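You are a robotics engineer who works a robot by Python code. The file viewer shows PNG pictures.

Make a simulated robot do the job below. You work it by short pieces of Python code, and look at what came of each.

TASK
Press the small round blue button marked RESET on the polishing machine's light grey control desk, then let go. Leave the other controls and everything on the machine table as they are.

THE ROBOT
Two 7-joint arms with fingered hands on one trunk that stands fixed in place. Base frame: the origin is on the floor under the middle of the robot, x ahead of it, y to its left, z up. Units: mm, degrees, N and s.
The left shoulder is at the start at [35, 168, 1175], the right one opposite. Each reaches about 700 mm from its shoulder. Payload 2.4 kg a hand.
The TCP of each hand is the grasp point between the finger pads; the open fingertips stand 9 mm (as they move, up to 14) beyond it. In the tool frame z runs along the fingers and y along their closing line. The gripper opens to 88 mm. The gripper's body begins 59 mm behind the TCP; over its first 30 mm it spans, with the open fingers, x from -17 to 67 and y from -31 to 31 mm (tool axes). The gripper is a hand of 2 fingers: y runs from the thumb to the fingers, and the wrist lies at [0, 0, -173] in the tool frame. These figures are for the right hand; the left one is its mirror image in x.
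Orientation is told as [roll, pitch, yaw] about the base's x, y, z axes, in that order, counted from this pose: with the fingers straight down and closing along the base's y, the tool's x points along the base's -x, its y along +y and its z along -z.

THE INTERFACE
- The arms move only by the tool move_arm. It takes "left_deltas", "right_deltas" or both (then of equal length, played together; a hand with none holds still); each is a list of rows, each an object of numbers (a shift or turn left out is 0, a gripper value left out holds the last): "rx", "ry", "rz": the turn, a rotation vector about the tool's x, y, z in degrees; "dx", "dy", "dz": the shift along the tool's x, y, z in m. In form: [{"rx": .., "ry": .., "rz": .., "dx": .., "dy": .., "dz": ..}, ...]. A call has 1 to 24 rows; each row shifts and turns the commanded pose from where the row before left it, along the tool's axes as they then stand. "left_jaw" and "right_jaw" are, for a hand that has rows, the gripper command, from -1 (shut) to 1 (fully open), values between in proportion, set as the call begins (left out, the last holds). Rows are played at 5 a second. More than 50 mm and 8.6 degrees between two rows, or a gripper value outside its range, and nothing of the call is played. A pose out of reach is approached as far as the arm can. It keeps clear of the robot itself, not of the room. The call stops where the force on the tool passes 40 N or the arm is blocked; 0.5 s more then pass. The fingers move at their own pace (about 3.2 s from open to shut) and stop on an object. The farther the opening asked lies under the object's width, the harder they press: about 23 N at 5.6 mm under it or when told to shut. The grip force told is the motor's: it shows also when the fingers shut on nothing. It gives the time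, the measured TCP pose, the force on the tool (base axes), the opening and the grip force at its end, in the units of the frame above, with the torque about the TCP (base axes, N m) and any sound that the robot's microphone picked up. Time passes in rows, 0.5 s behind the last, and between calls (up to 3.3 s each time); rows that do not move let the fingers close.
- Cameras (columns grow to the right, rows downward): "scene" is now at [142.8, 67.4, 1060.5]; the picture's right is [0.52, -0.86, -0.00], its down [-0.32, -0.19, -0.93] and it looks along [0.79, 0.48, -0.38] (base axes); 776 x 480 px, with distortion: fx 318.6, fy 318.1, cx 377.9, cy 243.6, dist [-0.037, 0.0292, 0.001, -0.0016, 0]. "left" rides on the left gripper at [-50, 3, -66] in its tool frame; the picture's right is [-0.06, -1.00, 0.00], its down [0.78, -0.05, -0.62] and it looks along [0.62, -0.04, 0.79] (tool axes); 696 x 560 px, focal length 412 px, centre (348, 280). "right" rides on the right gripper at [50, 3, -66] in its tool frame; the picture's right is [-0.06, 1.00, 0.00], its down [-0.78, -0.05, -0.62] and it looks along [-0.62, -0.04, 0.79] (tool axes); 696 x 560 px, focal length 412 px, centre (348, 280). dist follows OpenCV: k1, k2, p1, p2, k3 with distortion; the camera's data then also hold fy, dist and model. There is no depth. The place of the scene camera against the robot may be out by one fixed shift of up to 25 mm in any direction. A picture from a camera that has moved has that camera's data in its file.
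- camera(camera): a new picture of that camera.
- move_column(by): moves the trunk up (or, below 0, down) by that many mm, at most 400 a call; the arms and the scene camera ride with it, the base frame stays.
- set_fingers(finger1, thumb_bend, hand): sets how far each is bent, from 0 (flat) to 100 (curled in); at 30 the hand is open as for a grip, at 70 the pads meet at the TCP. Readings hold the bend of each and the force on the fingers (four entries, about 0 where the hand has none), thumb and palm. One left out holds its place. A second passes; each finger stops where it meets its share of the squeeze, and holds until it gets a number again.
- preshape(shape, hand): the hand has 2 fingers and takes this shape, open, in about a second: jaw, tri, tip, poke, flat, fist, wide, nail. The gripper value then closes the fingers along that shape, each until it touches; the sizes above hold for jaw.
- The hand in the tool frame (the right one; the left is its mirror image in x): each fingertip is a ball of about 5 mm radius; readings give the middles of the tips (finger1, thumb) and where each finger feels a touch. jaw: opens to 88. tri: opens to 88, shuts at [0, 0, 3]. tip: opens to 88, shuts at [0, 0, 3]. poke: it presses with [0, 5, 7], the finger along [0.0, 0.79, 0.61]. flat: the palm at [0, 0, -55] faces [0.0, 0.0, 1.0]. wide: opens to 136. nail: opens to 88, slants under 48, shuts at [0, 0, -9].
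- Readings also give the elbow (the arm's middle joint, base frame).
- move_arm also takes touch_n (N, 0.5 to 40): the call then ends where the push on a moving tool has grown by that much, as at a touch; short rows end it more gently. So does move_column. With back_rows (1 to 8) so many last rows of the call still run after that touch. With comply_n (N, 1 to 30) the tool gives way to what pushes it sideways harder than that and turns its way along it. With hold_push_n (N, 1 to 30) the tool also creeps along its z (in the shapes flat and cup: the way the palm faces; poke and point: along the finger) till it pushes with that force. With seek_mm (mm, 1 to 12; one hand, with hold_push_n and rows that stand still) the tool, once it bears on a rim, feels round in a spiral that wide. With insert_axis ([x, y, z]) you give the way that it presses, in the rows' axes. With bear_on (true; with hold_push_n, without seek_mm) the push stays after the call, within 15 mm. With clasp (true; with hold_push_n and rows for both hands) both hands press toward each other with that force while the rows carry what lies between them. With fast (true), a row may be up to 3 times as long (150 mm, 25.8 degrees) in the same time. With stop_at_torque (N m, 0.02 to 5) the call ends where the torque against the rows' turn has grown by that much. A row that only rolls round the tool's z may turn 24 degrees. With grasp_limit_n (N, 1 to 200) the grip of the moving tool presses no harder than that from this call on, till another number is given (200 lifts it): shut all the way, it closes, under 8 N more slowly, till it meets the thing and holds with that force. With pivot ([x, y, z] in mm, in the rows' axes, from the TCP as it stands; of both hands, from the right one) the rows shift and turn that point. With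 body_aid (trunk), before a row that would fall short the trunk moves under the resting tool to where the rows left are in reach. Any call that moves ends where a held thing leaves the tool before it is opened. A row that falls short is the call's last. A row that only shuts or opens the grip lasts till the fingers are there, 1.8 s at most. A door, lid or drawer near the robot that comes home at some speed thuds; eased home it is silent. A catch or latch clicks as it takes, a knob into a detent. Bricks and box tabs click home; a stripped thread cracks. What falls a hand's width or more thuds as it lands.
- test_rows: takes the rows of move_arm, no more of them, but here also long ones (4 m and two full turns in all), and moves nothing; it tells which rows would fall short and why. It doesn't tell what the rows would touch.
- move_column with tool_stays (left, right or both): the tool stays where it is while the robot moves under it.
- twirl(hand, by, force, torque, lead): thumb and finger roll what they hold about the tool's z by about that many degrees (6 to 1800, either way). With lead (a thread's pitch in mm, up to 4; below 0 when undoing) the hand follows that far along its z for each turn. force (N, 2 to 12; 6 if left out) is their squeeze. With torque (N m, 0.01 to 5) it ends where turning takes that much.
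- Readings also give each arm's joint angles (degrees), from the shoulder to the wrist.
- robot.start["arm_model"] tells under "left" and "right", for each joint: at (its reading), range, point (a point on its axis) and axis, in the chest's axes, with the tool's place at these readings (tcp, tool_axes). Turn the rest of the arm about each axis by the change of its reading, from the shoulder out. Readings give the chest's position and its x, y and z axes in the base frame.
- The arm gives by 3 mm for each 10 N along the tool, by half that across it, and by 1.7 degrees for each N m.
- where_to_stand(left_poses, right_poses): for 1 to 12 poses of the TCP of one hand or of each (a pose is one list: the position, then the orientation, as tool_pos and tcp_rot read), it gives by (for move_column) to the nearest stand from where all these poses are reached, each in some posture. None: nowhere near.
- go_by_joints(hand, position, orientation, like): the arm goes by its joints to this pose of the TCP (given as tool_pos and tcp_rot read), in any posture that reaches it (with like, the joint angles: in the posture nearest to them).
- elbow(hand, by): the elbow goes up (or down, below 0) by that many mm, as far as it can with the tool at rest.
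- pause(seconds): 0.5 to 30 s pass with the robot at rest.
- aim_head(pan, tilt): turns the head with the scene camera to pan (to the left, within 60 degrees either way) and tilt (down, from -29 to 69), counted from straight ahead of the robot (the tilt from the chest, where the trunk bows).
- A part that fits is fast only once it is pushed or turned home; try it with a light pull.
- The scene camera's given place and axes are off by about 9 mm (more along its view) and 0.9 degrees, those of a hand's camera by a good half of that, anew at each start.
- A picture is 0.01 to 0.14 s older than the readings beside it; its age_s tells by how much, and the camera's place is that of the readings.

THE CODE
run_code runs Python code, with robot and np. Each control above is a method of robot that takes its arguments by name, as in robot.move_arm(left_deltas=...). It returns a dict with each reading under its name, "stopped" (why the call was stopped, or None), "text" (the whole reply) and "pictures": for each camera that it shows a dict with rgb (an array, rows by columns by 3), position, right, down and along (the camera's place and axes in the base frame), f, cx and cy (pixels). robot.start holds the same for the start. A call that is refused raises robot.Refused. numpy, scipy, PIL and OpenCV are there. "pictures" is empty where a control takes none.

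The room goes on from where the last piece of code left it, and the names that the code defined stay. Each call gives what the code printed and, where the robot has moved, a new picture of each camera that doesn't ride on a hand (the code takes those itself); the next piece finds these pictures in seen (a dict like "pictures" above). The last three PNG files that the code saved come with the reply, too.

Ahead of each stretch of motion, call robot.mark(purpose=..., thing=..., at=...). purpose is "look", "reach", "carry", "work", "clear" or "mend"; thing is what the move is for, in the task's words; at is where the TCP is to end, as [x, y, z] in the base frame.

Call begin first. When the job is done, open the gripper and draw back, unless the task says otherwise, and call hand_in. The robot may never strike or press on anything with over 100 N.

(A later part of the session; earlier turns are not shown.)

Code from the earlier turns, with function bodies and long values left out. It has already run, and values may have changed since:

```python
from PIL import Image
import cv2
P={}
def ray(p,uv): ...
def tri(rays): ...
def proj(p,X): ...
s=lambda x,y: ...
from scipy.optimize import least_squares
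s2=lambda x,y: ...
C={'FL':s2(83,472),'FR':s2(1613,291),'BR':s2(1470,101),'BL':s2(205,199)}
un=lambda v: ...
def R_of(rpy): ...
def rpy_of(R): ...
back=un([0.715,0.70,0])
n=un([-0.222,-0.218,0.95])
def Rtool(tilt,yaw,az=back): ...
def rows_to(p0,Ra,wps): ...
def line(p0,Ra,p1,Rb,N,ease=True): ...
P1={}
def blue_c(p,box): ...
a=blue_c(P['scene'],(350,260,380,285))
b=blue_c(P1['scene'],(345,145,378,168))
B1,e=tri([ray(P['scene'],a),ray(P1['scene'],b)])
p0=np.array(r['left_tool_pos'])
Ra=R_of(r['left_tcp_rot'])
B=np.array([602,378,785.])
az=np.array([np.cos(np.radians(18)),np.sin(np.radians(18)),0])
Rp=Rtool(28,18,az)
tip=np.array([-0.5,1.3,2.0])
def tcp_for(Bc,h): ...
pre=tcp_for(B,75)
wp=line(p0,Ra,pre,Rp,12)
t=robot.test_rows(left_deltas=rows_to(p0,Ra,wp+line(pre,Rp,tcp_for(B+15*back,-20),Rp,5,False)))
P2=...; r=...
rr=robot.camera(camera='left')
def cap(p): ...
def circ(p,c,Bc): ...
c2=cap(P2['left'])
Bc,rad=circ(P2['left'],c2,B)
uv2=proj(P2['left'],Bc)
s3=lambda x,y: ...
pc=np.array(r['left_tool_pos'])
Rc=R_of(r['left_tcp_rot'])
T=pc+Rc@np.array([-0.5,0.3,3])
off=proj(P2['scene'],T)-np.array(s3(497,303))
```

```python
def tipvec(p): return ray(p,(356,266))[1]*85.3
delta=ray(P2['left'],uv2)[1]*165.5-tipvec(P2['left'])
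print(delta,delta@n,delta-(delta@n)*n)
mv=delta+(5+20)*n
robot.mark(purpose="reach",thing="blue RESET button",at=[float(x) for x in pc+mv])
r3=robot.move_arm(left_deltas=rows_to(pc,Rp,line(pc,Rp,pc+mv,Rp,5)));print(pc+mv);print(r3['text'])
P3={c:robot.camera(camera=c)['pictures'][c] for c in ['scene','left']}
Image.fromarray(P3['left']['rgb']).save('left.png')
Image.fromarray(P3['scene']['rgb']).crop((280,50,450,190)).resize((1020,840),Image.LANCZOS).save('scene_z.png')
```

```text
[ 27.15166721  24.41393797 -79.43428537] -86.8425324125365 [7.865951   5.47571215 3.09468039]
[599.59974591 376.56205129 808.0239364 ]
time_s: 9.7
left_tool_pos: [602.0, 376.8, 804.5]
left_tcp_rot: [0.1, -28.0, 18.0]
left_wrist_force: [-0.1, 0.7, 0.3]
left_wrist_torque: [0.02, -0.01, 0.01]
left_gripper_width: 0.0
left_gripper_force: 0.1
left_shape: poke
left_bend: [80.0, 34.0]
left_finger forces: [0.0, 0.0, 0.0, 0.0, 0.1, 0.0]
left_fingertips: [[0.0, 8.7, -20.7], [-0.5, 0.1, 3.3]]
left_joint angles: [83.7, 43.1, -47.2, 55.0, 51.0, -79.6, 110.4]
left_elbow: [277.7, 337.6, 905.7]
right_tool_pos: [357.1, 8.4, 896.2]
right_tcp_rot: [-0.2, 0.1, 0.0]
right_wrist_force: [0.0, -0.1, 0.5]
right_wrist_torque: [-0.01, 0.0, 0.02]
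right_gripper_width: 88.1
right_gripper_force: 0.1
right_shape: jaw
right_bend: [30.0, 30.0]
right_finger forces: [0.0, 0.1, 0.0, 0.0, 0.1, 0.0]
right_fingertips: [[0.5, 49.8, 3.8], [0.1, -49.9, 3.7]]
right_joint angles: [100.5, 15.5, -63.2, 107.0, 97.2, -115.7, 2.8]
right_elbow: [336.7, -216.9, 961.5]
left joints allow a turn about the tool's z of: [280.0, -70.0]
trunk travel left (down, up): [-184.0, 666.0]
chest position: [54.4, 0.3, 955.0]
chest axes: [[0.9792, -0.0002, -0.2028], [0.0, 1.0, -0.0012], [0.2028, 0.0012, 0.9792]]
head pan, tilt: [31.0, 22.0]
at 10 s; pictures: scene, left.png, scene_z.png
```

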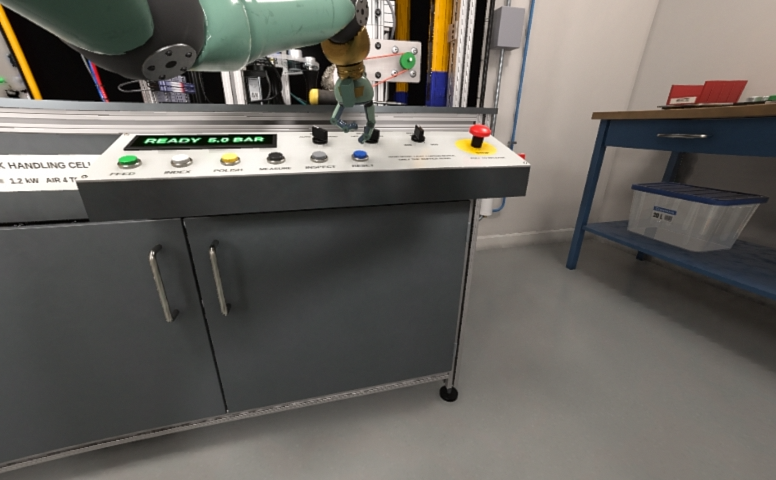

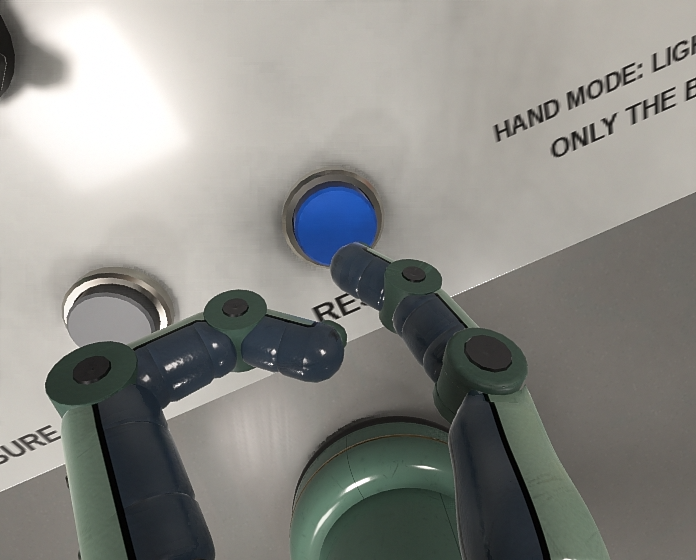

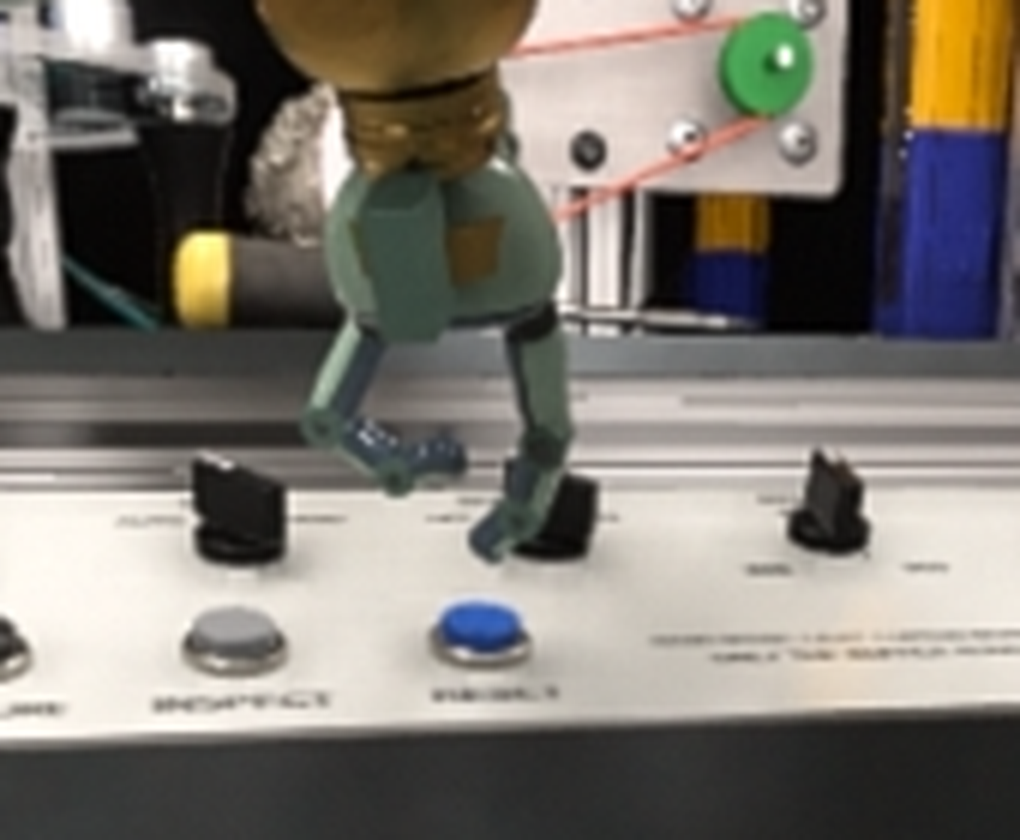

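```python
c3=cap(P3['left']);c3=c3[~((c3[:,0]>328)&(c3[:,1]>238))]
B3,rad3=circ(P3['left'],c3,B);uv3=proj(P3['left'],B3);print(B3,rad3,uv3)
X,e=tri([ray(P2['left'],uv2),ray(P3['left'],uv3)]);print(X,e)
for h in [0,-3,-6,-9,-12]:
    print(h,circ(P2['left'],c2,B+h*n),circ(P3['left'],c3,B+h*n))
T3=P3['left']['position']+tipvec(P3['left']);print(T3,P3['left']['position']-P2['left']['position'])
for h in [-3,-6,-9]:
    d=circ(P3['left'],c3,B+h*n)[0]-T3;print(h,d,d@n,d-(d@n)*n)
```

```text
[609.00428207 381.89248597 787.53001322] 9.765868327214042 [335.95522032 227.03809255]
[608.58704802 381.13049282 771.78790552] [0.6, 0.6]
0 (array([607.38889971, 379.18188006, 786.53051115]), np.float64(10.360683688461556)) (array([609.00428207, 381.89248597, 787.53001322]), np.float64(9.765868327214042))
-3 (array([607.70513412, 379.48483386, 783.51712814]), np.float64(10.555911908196874)) (array([608.84600255, 381.8311269 , 784.32214359]), np.float64(10.080901774011636))
-6 (array([608.02136839, 379.78778807, 780.5037452 ]), np.float64(10.751143073766626)) (array([608.68770407, 381.76976199, 781.11426819]), np.float64(10.395949486607384))
-9 (array([608.33760254, 380.09074263, 777.49036231]), np.float64(10.946377211968139)) (array([608.52938796, 381.70839063, 777.90638718]), np.float64(10.711010476785866))
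-12 (array([608.65383663, 380.39369753, 774.47697948]), np.float64(11.141614368080887)) (array([608.37105644, 381.64701222, 774.69850096]), np.float64(11.026083102406659))
[603.78669592 375.44672512 802.814569  ] [ 23.3  20.7 -59.4]
-3 [  5.05930663   6.38440178 -18.49242541] -20.089722042643313 [0.5978444  2.00332626 0.59941745]
-6 [  4.90100815   6.32303687 -21.70030081] -23.089722042643416 [-0.22668463  1.28773494  0.24252866]
-9 [  4.74269204   6.26166551 -24.90818181] -26.0897220426434 [-1.0512313   0.57213718 -0.11436573]
at 10 s; pictures: none, as the robot has not moved
```

```python
pc=np.array(r3['left_tool_pos'])
steps=np.cumsum([4,4,4,3,2]+[1.5]*13)
lat=np.array([-0.8,0.8,0])
wp=[(pc-n*s_+lat*min(1,s_/12),Rp) for s_ in steps]
robot.mark(purpose="work",thing="blue RESET button",at=[float(x) for x in pc-n*26+lat])
r4=robot.move_arm(left_deltas=rows_to(pc,Rp,wp),touch_n=8);print(r4['text'])
print('travel',(np.array(r4['left_tool_pos'])-pc)@-n,'F',np.array(r4['left_wrist_force'])@n)
P4={c:robot.camera(camera=c)['pictures'][c] for c in ['scene','left']}
Image.fromarray(P4['left']['rgb']).save('left.png')
Image.fromarray(P4['scene']['rgb']).crop((280,50,450,190)).resize((1020,840),Image.LANCZOS).save('scene_z.png')
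```

```text
time_s: 12.4
left_tool_pos: [607.7, 381.0, 786.2]
left_tcp_rot: [0.1, -28.0, 18.0]
left_wrist_force: [-1.9, -2.0, 4.5]
left_wrist_torque: [0.0, 0.0, 0.0]
left_gripper_width: 0.0
left_gripper_force: 0.1
left_shape: poke
left_bend: [80.0, 34.0]
left_finger forces: [0.0, 0.1, 0.0, 0.1, 4.5, 0.1]
left_fingertips: [[0.0, 8.7, -20.7], [0.1, 0.6, 2.8]]
left_touch: [-, [3.6, 1.5, 9.2]]
left_joint angles: [82.8, 41.4, -47.0, 50.2, 50.5, -76.0, 108.0]
left_elbow: [282.5, 331.1, 902.4]
right_tool_pos: [357.0, 8.1, 896.1]
right_tcp_rot: [-0.1, 0.1, 0.0]
right_wrist_force: [1.0, 1.0, 0.8]
right_wrist_torque: [-0.03, -0.01, 0.02]
right_gripper_width: 88.1
right_gripper_force: 0.1
right_shape: jaw
right_bend: [30.0, 30.0]
right_finger forces: [0.1, 0.1, 0.1, 0.0, 0.1, 0.0]
right_fingertips: [[0.5, 49.8, 3.8], [0.1, -49.9, 3.7]]
right_joint angles: [100.5, 15.5, -63.3, 106.8, 97.1, -115.7, 2.6]
right_elbow: [340.2, -214.1, 958.3]
left joints allow a turn about the tool's z of: [280.0, -70.0]
trunk travel left (down, up): [-184.0, 666.0]
chest position: [52.9, 0.2, 954.9]
chest axes: [[0.9794, 0.0, -0.2021], [-0.0001, 1.0, -0.0005], [0.2021, 0.0005, 0.9794]]
head pan, tilt: [31.0, 22.0]
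heard: click
stopped in row 11 (left hand): the force on the tool changed by as much as was asked; the commanded pose now lies on the row's line, as far along as the tool got
travel 19.57277335157222 F 5.134576871049273
at 12 s; pictures: scene, left.png, scene_z.png
```

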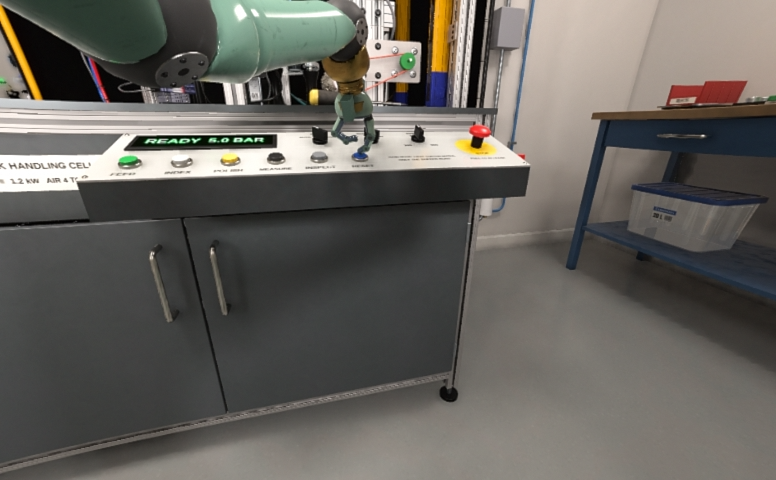

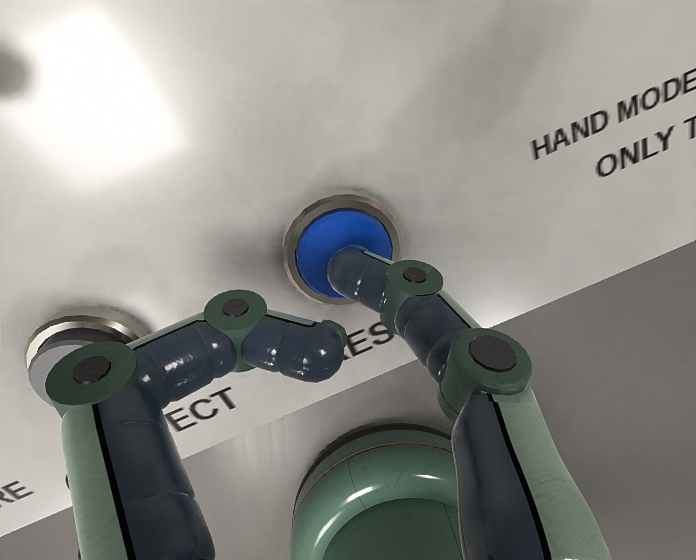

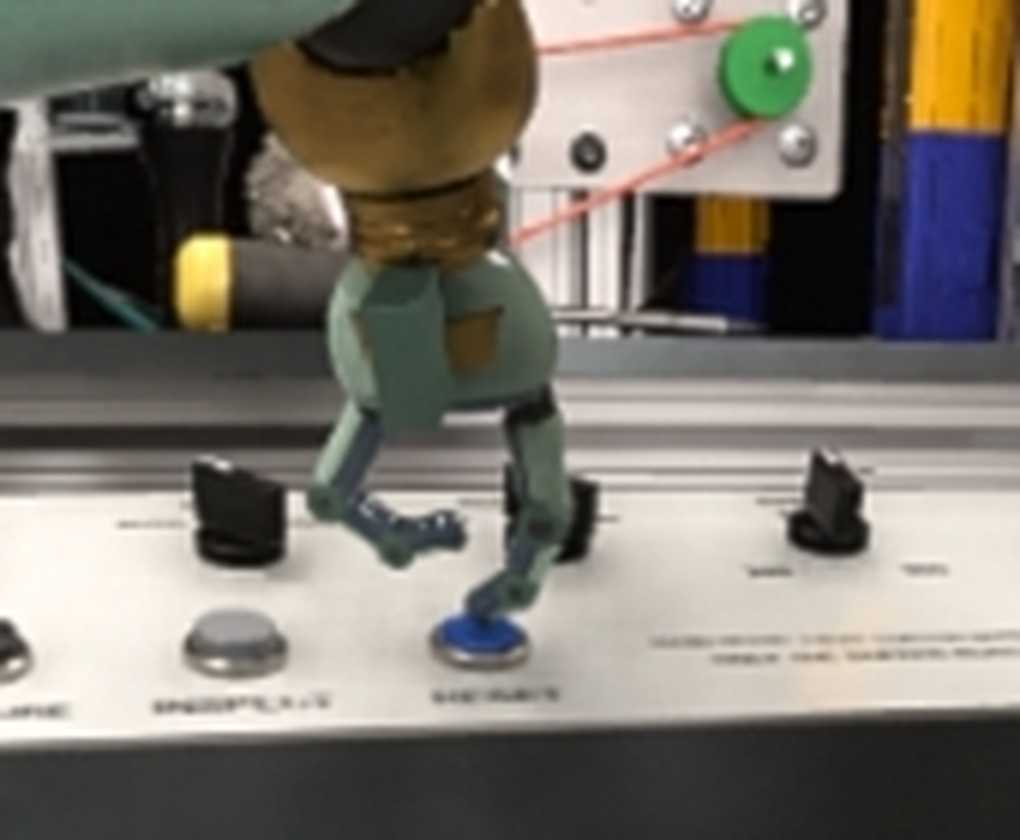

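```python
pc=np.array(r4['left_tool_pos'])
c1=pc+90*n; end=np.array([490,325,890.])
wp=[]
for i in range(1,9):
    t=i/8;t=0.5*t+0.5*(3*t*t-2*t**3)
    wp.append(((1-t)**2*pc+2*t*(1-t)*c1+t*t*end,Rp))
rows=rows_to(pc,Rp,wp)
print(robot.test_rows(left_deltas=rows)['text'])
robot.mark(purpose="clear",thing="blue RESET button",at=[float(x) for x in end])
r5=robot.move_arm(left_deltas=rows);print(r5['text'])
r6=robot.preshape(shape='jaw',hand='left');print(r6['left_gripper_width'],r6['left_tool_pos'],r6['stopped'])
P5={c:robot.camera(camera=c)['pictures'][c] for c in ['scene','left']}
a=Image.fromarray(np.vstack([P1['scene']['rgb'][0:200,60:540],P5['scene']['rgb'][0:200,60:540]])).resize((1440,1200),Image.LANCZOS);a.save('cmp.png')
```

```text
every row is in reach
left fingertips at the last pose, as now bent (base frame): [[477.0, 331.0, 908.0], [490.0, 328.0, 887.0]]
time_s: 14.5
left_tool_pos: [487.7, 326.4, 892.4]
left_tcp_rot: [0.1, -28.2, 18.0]
left_wrist_force: [-0.6, -0.7, 0.0]
left_wrist_torque: [-0.03, 0.0, -0.02]
left_gripper_width: 0.0
left_gripper_force: 0.2
left_shape: poke
left_bend: [80.0, 34.0]
left_finger forces: [0.0, 0.0, 0.1, 0.0, 0.0, 0.0]
left_fingertips: [[0.0, 8.7, -20.7], [0.5, 0.1, 2.9]]
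left_joint angles: [79.2, 60.6, -39.3, 101.0, 61.6, -102.9, 133.0]
left_elbow: [216.0, 391.6, 918.3]
right_tool_pos: [357.3, 8.4, 896.0]
right_tcp_rot: [-0.2, 0.1, 0.0]
right_wrist_force: [0.5, 0.0, 1.0]
right_wrist_torque: [0.02, -0.01, 0.03]
right_gripper_width: 88.1
right_gripper_force: 0.0
right_shape: jaw
right_bend: [30.0, 30.0]
right_finger forces: [0.0, 0.0, 0.0, 0.0, 0.0, 0.0]
right_fingertips: [[0.5, 49.8, 3.8], [0.1, -49.9, 3.7]]
right_joint angles: [100.5, 15.5, -63.3, 106.9, 97.1, -115.6, 2.6]
right_elbow: [336.8, -217.7, 961.0]
left joints allow a turn about the tool's z of: [310.0, -50.0]
trunk travel left (down, up): [-184.0, 666.0]
chest position: [53.9, 2.0, 955.3]
chest axes: [[0.9793, -0.0003, -0.2023], [0.0, 1.0, -0.0013], [0.2023, 0.0012, 0.9793]]
head pan, tilt: [31.0, 22.0]
85.9 [487.7, 326.5, 892.4] None
at 15 s; pictures: scene, cmp.png
```

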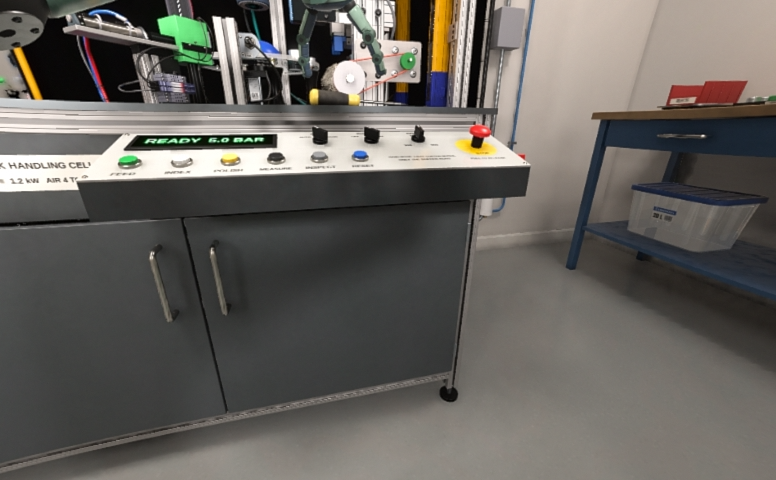

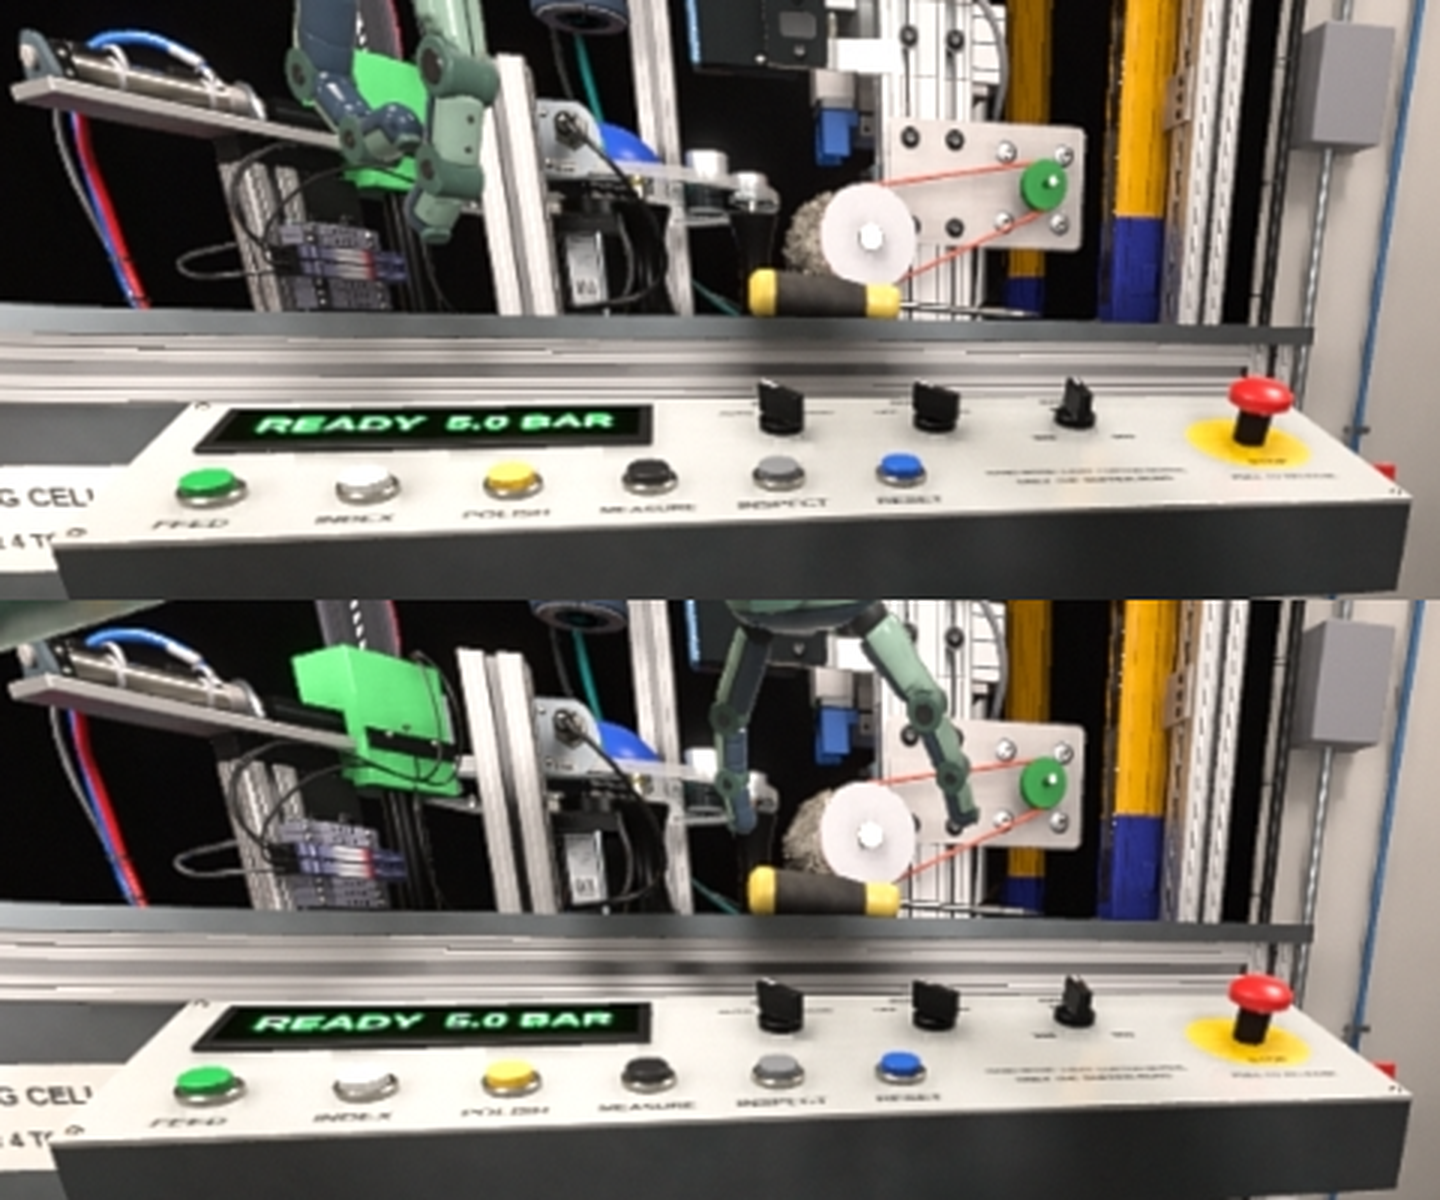

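Request:
hand_in()

```text
Handed in.
```

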